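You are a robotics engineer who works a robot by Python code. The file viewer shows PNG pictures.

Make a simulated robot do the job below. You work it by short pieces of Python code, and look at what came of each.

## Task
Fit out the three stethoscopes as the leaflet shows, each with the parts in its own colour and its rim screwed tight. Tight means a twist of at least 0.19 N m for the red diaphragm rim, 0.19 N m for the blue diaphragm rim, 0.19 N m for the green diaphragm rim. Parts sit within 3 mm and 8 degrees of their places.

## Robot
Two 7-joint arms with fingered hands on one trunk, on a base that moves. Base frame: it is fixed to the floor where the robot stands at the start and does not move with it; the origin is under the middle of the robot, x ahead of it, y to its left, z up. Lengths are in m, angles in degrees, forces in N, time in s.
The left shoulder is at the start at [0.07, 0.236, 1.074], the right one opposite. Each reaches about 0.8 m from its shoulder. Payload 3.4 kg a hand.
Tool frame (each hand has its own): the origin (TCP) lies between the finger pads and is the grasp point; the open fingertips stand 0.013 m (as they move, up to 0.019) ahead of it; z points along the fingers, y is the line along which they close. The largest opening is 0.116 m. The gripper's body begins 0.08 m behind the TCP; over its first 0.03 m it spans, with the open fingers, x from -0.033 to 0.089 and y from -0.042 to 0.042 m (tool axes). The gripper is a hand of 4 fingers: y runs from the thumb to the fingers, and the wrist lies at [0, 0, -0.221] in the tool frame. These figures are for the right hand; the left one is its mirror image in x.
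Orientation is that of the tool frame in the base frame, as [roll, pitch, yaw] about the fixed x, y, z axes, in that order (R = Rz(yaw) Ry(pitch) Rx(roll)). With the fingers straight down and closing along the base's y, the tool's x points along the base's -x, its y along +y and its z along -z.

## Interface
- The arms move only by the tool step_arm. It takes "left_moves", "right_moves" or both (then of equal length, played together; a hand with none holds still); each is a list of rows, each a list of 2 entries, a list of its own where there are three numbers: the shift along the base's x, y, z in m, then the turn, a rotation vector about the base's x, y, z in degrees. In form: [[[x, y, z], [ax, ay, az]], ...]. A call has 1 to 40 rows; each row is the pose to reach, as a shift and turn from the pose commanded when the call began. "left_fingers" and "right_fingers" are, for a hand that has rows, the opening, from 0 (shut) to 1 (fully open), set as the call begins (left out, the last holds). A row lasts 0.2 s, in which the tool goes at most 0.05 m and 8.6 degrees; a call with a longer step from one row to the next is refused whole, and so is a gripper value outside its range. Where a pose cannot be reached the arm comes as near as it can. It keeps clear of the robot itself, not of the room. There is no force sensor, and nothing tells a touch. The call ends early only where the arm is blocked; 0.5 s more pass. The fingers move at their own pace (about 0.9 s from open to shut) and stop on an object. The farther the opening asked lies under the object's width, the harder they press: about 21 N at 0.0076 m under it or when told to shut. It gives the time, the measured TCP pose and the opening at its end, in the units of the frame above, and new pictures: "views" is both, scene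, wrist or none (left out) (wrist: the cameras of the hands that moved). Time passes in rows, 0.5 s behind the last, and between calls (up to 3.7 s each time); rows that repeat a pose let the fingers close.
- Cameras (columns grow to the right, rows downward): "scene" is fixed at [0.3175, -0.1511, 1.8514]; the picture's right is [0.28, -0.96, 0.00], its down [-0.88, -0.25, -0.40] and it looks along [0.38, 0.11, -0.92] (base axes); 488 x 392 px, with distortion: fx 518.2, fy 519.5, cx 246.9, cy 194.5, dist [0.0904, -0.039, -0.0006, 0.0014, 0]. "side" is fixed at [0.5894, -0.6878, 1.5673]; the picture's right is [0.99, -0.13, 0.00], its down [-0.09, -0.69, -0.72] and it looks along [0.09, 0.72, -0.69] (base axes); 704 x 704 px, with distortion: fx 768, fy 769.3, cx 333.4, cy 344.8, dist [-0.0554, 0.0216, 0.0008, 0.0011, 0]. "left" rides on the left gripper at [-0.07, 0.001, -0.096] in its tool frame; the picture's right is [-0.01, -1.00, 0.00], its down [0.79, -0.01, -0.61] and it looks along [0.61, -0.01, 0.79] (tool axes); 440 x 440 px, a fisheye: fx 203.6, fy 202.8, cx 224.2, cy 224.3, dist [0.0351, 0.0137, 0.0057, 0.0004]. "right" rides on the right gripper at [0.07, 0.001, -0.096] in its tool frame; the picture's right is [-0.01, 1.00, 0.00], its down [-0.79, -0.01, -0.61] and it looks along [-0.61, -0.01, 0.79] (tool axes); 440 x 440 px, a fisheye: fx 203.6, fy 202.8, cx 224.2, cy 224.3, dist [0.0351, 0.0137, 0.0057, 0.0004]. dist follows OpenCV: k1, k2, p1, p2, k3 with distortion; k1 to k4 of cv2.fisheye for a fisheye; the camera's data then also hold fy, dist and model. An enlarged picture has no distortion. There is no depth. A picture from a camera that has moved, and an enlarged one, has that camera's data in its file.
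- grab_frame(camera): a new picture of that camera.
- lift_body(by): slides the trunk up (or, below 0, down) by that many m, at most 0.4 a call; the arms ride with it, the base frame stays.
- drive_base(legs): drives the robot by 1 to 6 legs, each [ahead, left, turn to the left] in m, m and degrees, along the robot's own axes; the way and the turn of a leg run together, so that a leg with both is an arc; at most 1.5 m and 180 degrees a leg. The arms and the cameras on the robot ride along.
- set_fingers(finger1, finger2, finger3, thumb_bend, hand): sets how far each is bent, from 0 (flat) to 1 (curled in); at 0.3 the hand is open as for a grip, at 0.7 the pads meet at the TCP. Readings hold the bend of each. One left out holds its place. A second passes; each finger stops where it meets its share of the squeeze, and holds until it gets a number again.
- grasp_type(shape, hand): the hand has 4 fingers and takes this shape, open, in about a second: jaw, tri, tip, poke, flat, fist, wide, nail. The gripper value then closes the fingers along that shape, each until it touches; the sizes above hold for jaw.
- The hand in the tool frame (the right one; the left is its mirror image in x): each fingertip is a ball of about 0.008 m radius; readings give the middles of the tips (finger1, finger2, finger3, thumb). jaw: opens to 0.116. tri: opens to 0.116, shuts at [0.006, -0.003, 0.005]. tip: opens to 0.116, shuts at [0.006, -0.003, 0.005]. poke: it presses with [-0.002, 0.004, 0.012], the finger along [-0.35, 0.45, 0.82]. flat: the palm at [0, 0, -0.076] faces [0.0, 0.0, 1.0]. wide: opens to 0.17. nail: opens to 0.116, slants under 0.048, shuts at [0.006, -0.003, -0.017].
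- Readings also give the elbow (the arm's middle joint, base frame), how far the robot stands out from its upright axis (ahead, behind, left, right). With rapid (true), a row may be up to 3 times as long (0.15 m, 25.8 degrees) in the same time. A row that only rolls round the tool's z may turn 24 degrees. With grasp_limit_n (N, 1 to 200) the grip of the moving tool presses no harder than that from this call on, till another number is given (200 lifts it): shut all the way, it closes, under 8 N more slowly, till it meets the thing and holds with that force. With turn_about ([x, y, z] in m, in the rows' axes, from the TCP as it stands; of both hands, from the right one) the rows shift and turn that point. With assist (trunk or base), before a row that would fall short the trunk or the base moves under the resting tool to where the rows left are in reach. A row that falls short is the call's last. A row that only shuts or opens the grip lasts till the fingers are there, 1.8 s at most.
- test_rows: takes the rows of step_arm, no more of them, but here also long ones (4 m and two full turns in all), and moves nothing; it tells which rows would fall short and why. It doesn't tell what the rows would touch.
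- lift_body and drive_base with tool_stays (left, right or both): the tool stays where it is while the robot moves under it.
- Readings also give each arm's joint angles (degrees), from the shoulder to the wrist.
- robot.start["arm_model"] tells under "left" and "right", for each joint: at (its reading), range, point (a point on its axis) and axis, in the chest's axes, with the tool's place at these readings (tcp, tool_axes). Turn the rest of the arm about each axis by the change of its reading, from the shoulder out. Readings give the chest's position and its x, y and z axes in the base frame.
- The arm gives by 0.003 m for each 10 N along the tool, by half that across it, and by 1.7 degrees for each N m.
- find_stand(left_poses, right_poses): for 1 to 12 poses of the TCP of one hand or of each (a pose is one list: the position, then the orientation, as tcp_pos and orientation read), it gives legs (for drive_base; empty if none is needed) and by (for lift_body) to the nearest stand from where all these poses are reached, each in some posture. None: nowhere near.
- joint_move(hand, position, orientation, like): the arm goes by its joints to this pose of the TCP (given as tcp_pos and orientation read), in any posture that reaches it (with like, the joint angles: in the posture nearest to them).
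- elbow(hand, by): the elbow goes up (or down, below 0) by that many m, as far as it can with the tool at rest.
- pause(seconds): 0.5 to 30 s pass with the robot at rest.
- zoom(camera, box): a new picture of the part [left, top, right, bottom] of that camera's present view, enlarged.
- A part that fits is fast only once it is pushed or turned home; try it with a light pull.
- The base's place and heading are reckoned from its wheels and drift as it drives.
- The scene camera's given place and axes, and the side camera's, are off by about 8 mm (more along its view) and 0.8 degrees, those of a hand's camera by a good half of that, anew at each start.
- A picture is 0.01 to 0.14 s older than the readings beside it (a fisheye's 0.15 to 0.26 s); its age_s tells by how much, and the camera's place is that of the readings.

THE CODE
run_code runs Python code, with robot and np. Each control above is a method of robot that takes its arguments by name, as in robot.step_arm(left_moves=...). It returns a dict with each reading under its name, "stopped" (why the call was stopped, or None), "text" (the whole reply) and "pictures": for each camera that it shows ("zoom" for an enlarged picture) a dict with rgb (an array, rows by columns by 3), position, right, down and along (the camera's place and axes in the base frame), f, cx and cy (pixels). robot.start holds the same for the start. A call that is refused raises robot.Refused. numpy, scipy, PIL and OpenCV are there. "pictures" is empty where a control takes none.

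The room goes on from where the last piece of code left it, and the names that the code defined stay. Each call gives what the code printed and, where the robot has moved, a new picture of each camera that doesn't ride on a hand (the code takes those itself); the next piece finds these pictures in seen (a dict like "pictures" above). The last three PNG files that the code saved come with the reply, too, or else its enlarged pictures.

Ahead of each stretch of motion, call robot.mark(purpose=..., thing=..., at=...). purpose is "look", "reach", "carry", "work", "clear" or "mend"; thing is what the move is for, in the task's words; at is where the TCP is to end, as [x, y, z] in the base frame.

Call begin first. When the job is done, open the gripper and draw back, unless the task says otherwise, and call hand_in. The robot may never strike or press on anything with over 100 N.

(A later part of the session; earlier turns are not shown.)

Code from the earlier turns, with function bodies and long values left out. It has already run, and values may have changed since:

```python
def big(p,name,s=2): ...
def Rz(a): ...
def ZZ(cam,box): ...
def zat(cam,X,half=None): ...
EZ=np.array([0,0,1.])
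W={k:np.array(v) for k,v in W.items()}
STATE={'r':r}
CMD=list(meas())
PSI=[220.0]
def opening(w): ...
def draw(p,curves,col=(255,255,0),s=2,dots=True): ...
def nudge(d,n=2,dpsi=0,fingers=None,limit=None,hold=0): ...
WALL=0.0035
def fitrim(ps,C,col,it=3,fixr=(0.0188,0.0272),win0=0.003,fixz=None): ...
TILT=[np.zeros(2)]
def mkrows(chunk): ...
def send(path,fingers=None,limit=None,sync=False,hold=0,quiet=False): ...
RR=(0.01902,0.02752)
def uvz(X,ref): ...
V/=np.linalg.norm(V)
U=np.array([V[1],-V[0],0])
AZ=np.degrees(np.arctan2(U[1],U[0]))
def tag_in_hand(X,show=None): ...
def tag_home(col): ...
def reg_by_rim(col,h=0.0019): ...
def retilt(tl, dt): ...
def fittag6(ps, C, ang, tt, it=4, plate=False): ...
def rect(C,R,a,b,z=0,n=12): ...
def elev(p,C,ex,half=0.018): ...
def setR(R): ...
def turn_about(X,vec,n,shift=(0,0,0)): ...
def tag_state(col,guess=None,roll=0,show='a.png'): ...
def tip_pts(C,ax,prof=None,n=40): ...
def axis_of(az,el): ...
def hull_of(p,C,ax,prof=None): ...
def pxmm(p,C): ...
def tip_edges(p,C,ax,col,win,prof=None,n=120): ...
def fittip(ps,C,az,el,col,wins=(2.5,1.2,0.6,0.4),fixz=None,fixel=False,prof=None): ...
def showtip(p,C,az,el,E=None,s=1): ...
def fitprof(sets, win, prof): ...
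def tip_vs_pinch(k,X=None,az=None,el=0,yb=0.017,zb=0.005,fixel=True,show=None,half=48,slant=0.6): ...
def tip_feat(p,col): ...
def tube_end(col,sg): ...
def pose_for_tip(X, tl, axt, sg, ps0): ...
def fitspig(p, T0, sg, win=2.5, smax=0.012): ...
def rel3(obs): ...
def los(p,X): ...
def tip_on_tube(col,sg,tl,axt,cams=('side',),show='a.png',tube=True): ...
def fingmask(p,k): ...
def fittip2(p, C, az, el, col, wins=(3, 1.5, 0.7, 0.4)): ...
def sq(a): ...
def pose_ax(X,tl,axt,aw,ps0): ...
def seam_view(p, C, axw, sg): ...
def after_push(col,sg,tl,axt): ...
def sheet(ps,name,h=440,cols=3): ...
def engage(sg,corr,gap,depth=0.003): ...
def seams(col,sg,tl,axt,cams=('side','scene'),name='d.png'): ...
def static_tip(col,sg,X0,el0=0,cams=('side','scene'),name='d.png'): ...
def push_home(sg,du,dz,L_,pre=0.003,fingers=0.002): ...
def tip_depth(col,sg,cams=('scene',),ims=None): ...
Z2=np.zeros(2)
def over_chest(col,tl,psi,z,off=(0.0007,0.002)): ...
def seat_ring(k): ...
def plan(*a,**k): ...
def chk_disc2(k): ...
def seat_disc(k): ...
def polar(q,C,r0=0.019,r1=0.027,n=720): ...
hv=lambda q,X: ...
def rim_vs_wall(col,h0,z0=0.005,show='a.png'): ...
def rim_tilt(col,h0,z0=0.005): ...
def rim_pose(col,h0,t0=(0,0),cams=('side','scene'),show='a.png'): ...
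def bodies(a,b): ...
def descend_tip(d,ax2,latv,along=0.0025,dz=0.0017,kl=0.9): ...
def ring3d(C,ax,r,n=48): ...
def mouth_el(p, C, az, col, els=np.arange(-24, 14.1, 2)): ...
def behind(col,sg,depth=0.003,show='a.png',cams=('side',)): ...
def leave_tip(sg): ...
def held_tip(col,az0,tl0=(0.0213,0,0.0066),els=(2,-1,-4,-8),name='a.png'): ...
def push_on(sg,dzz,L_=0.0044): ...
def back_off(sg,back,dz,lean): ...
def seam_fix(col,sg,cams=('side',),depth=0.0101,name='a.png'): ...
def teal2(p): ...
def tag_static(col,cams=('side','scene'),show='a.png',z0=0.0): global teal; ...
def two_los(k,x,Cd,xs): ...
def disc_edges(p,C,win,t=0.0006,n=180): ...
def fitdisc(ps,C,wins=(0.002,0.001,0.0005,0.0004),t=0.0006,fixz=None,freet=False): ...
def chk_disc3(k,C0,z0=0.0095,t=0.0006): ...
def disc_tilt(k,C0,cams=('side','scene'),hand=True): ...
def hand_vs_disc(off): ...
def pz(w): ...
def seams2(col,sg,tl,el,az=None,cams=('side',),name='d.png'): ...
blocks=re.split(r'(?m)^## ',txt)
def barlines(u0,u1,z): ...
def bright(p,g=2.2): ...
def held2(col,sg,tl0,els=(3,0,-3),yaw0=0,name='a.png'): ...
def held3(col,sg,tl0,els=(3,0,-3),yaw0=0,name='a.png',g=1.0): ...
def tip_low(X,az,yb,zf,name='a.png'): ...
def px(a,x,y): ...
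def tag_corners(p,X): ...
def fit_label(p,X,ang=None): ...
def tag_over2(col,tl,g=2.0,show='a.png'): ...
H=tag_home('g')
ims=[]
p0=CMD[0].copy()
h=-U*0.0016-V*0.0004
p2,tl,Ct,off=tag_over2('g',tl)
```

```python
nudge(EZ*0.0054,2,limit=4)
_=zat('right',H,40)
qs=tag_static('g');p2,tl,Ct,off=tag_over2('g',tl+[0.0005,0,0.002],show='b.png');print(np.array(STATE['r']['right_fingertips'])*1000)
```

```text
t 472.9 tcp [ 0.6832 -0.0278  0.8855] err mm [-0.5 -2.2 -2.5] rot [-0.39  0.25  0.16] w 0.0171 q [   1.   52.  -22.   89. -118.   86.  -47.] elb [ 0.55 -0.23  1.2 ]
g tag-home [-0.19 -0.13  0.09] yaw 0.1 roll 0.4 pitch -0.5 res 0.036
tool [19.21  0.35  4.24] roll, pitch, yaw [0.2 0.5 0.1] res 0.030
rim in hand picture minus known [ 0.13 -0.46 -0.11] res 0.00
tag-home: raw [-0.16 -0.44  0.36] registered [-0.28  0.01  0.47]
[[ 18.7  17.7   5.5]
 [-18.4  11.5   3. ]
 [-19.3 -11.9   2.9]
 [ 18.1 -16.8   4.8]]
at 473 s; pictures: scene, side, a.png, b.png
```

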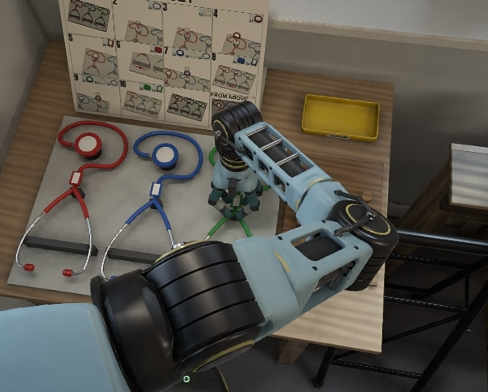

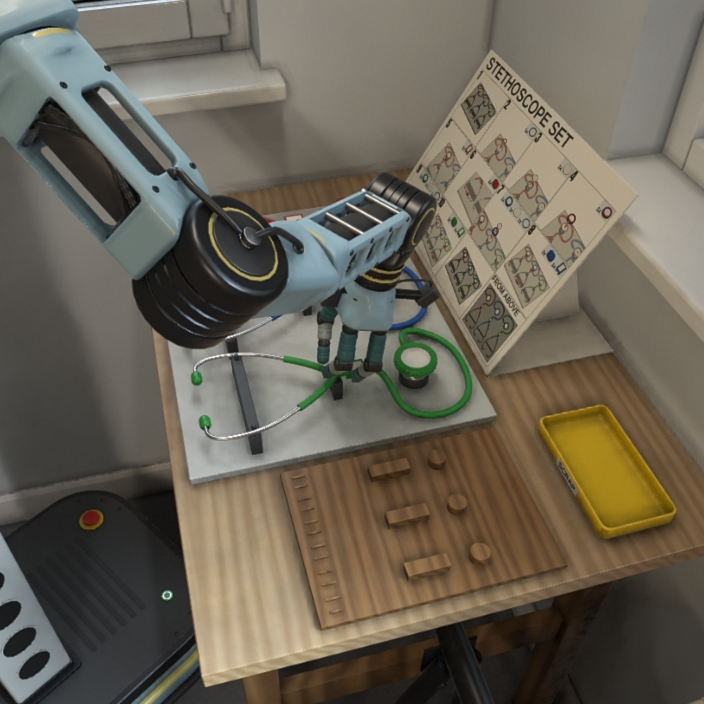

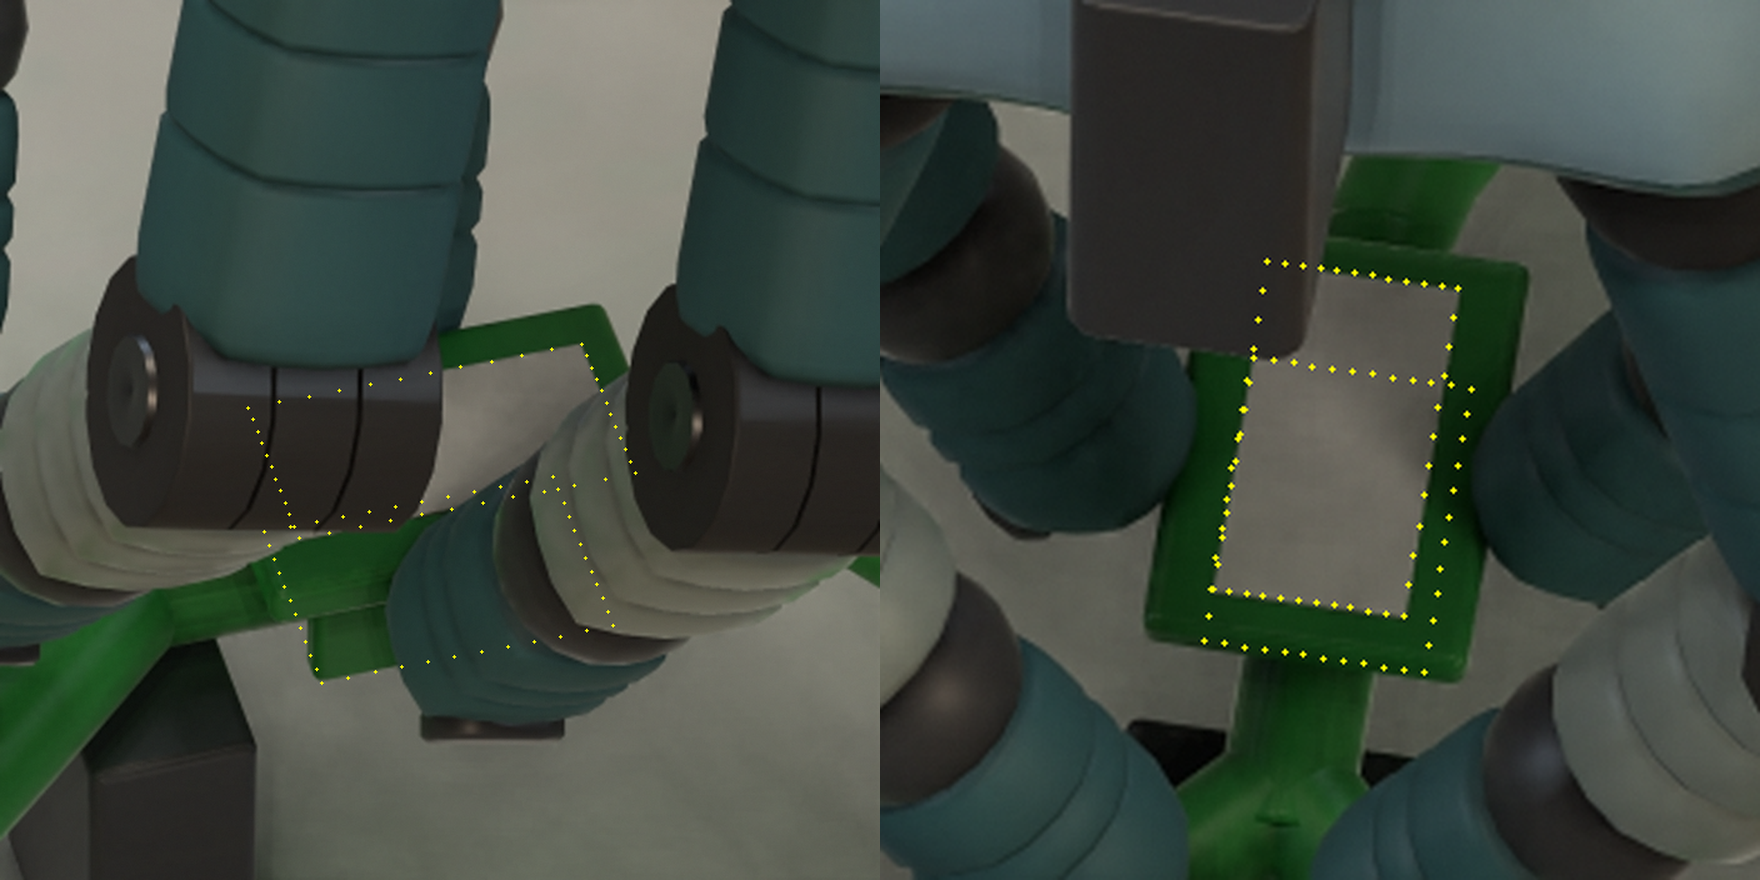

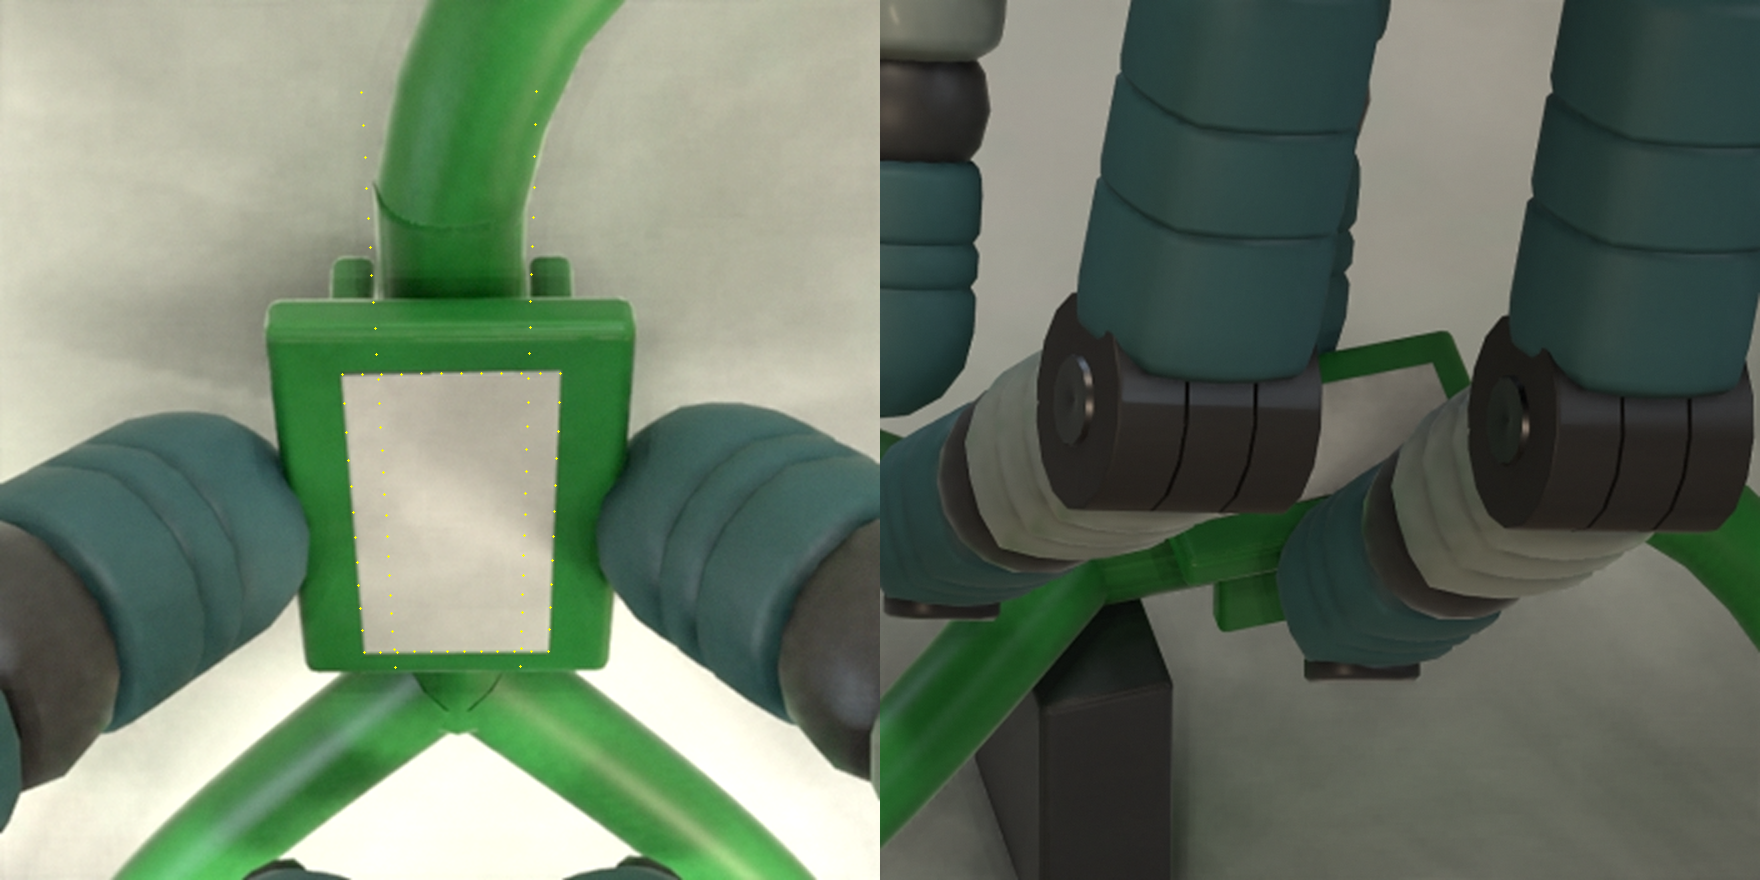

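```python
p0=CMD[0].copy();T_=TILT[0].copy()
lv=[(p0,PSI[0],T_),(p0+EZ*0.008,PSI[0],T_)]
END=np.array([0.44,-0.34,1.03])
rest=plan([(p0+[-0.005,-0.005,0.085],PSI[0],T_),(END,335,Z2)],lv[-1][0],PSI[0],blend=0.06)
print(len(rest),[np.round(f[0],3).tolist() for f in rest])
t=robot.test_rows(right_moves=mkrows(lv+rest))['text'].split('\n')[0];print(t)
if t.startswith('every row'):
    robot.mark(purpose="clear",thing="green name tag",at=END.tolist())
    send(lv+rest,fingers=opening(0.07))
```

```text
14 [[0.683, -0.027, 0.911], [0.681, -0.029, 0.94], [0.666, -0.048, 0.971], [0.641, -0.079, 0.982], [0.616, -0.111, 0.988], [0.591, -0.144, 0.994], [0.566, -0.176, 1.0], [0.541, -0.208, 1.006], [0.517, -0.241, 1.012], [0.492, -0.273, 1.018], [0.467, -0.306, 1.024], [0.449, -0.329, 1.028], [0.441, -0.339, 1.03], [0.44, -0.34, 1.03]]
every row is in reach
t 479.0 tcp [ 0.4403 -0.3423  1.0289] err mm [ 0.3 -2.3 -1.1] rot [-0.32  0.26 -0.1 ] w 0.0698 q [  10.  134. -122.  133.  -94.  -14.  -43.] elb [ 0.5  -0.29  1.55]
at 479 s; pictures: scene, side
```

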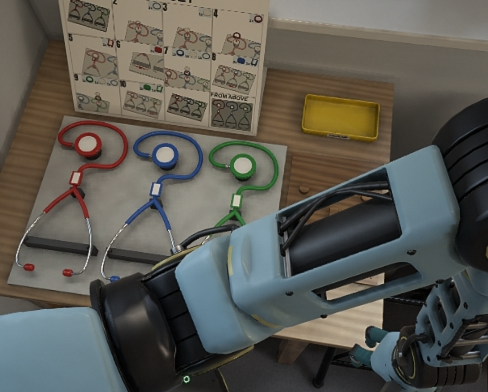

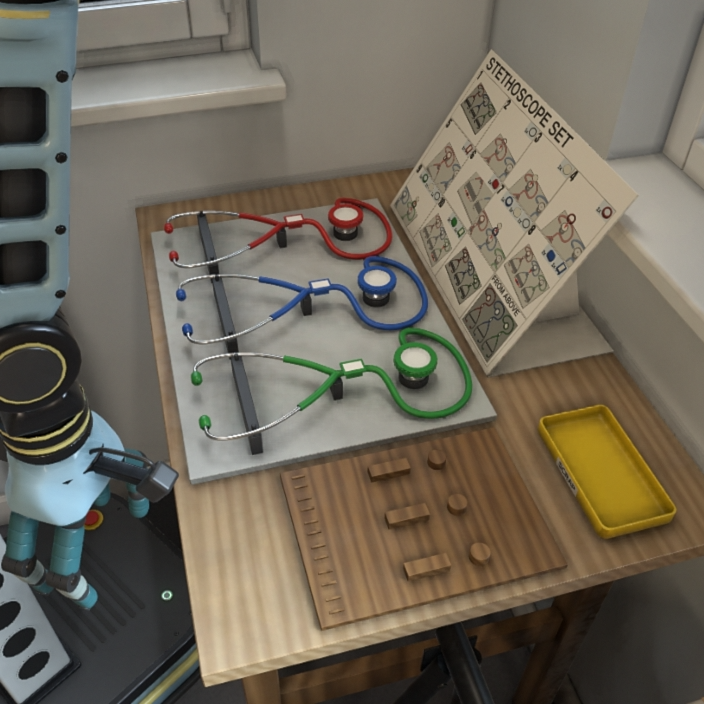

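```python
ims=[]
for col in 'rbg':
    for sg_ in (1,-1): tip_depth(col,sg_,('side',),ims)
for col in 'rbg': tag_static(col,show=None)
rims=[zat('side',W[c+'ch'],34) for c in 'rbg']+[zat('scene',W[c+'ch'],26) for c in 'rbg']
sheet(ims+rims,'a.png',330,6)
big(ZZ('side',[140,170,510,490]),'b.png',1.6)
big(ZZ('scene',[60,0,275,140]),'c.png',3)
```

```text
r 1 side tip [0.3  1.66 0.  ] depth 10.5 res 0.020 n 120
r -1 side tip [ 0.22 -1.26  0.  ] depth 10.1 res 0.021 n 107
b 1 side tip [0.22 1.99 0.  ] depth 10.8 res 0.079 n 120
b -1 side tip [ 0.03 -1.13  0.  ] depth 9.9 res 0.040 n 108
g 1 side tip [0.01 1.75 0.  ] depth 10.5 res 0.070 n 120
g -1 side tip [ 0.01 -1.16  0.  ] depth 10.0 res 0.020 n 108
r tag-home [ 0.    0.15 -0.01] yaw 0.2 roll 0.2 pitch 0.2 res 0.020
b tag-home [-0.07  0.03 -0.04] yaw 0.1 roll 0.5 pitch -0.2 res 0.037
g tag-home [-0.16 -0.15  0.19] yaw 0.1 roll 0.2 pitch 0.0 res 0.037
at 479 s; pictures: a.png, b.png, c.png
```

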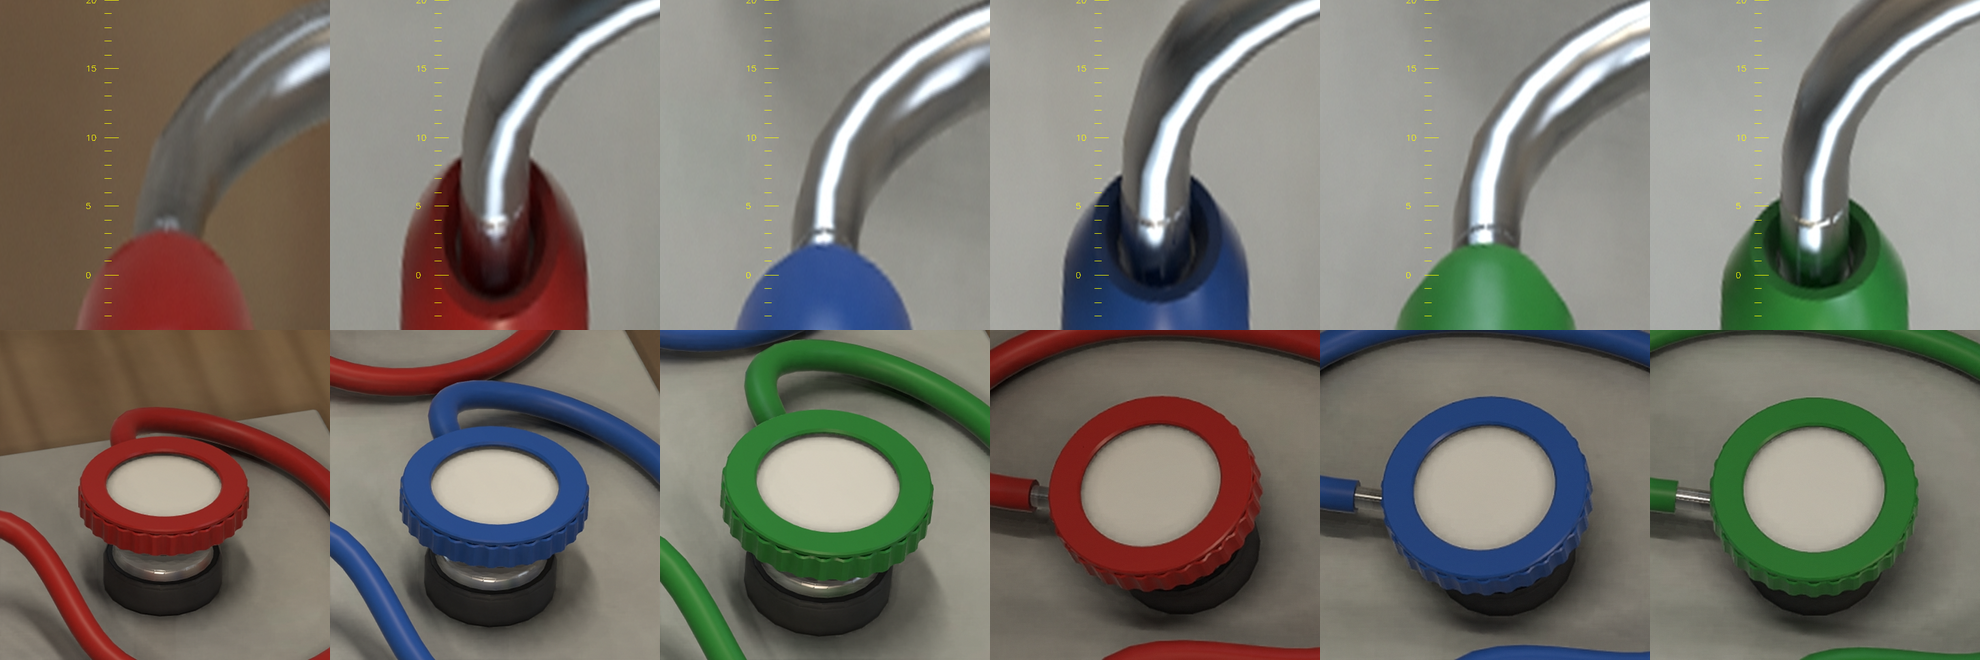

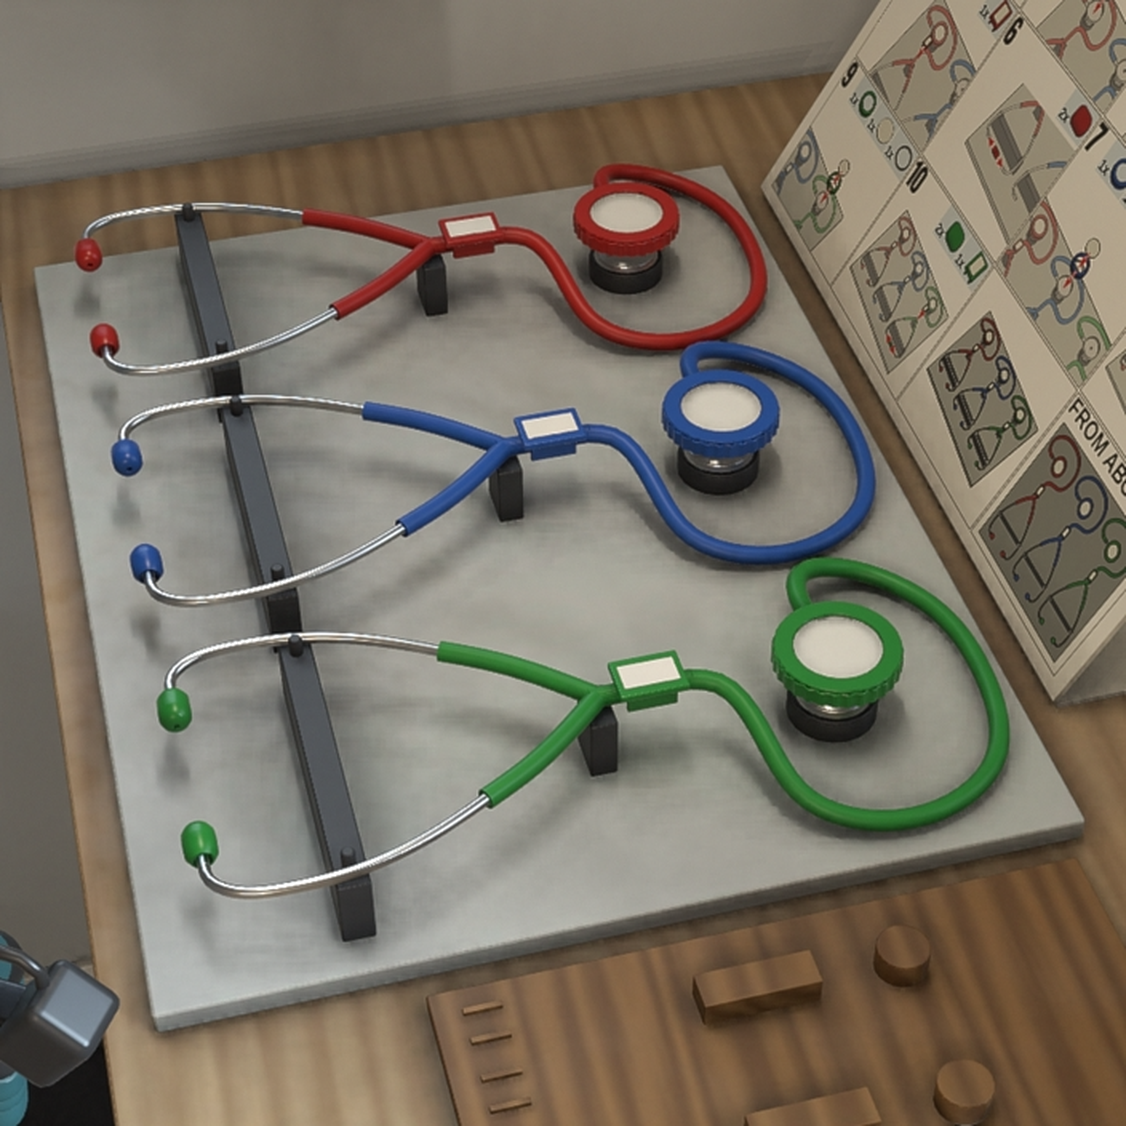

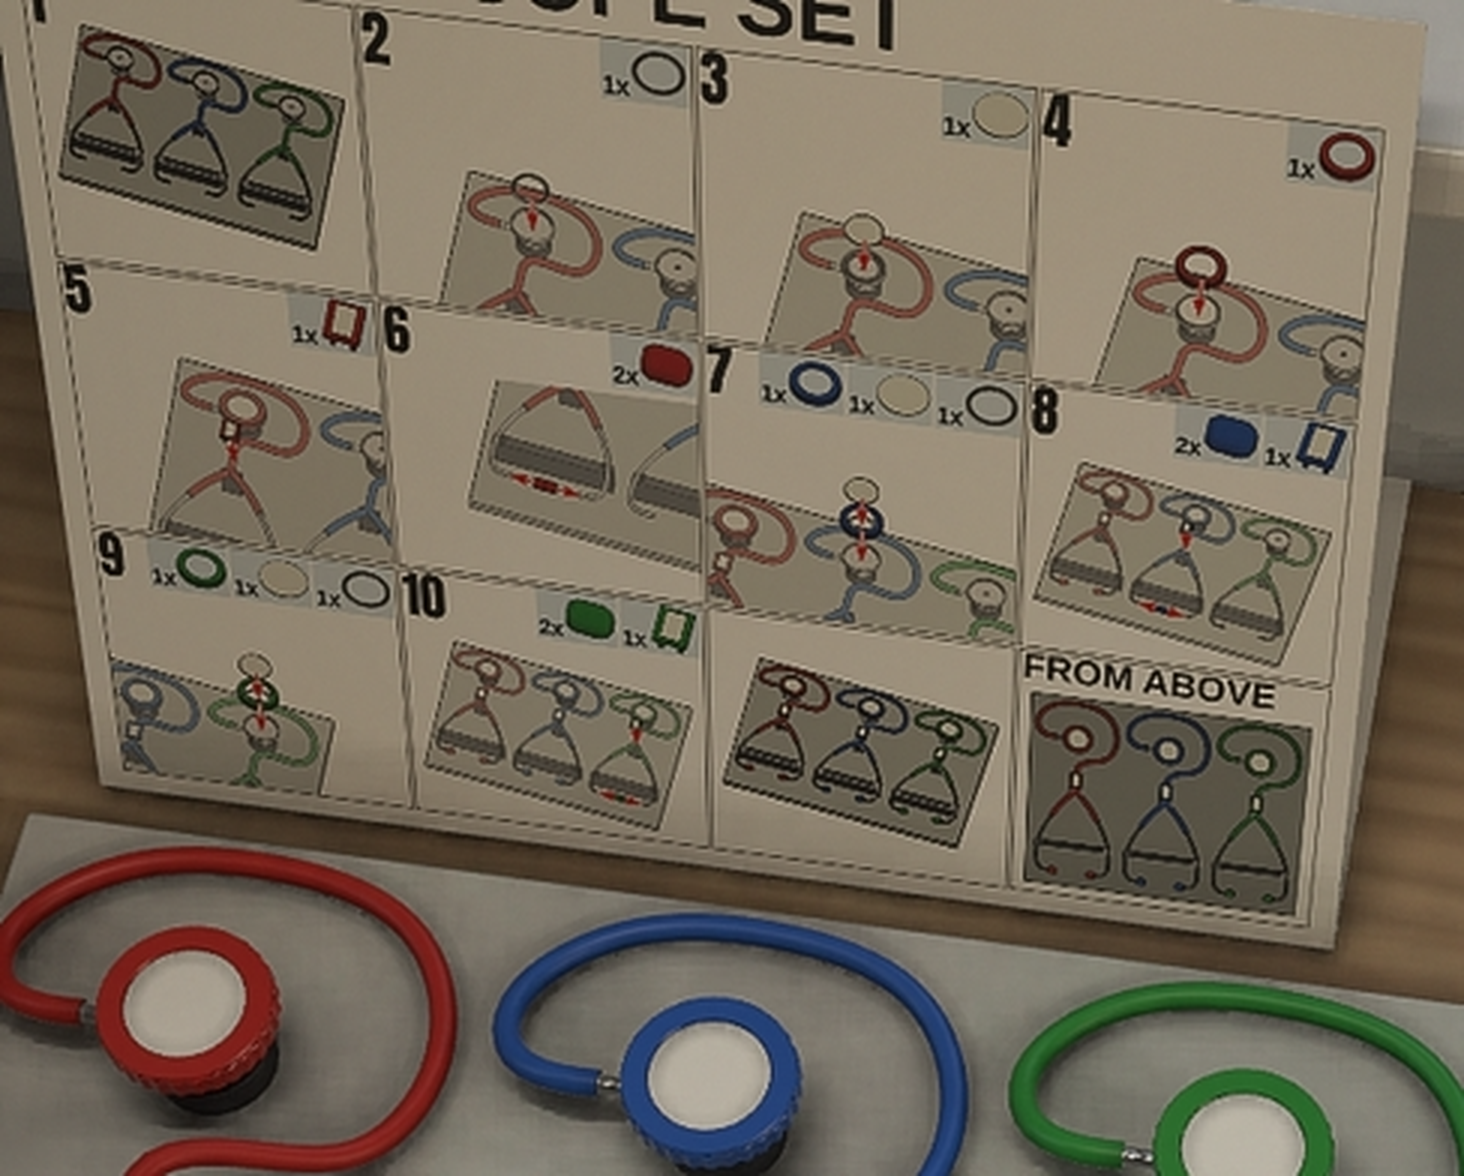

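```python
for b in blocks:
    n_=b.split('\n')[0]
    if n_.isdigit() and 'red diaphragm rim' in b and '"work"' in b: print('##',b[:600])
for col in 'rbg':
    Xr=W[col+'ch']+[0,0,WALL+0.0019];qs=[zat('side',Xr,34),zat('scene',Xr,26)]
    x,e=fitrim(qs,Xr,col,fixr=RR);print(col,uvz(x[:3],Xr).round(2),np.round(x[3:],4),round(e,3))
```

```text
r [-0.13 -0.26 -0.08] [0.019  0.0275] 0.049
b [-0.14 -0.12 -0.22] [0.019  0.0275] 0.05
g [-0.15 -0.28 -0.13] [0.019  0.0275] 0.048
at 479 s; pictures: 1804_zoom.png, 1805_zoom.png, 1806_zoom.png
```

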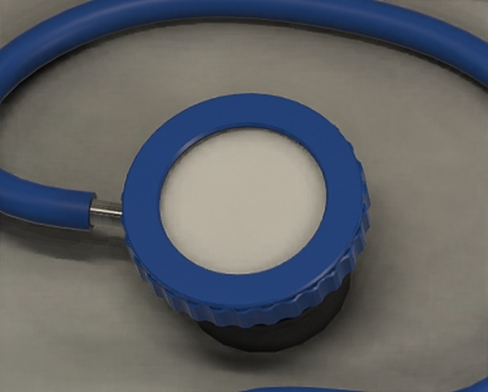

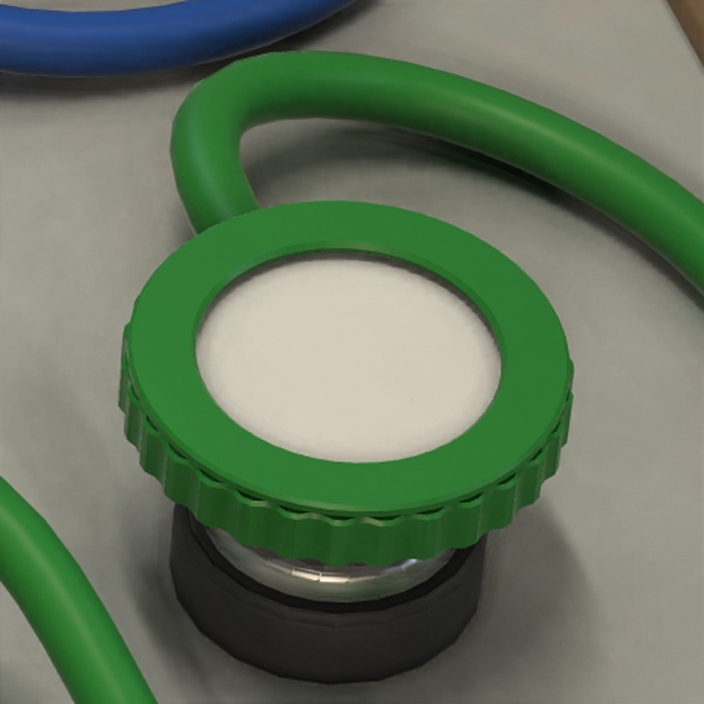

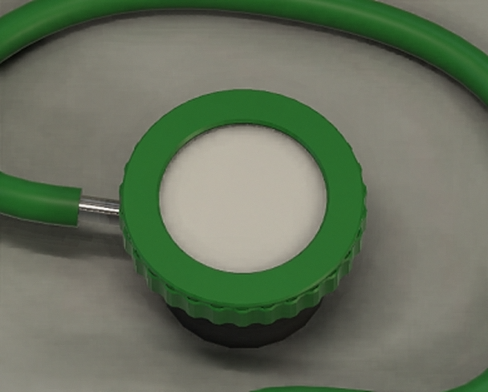

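Request:
hand_in()

```text
Handed in.
```

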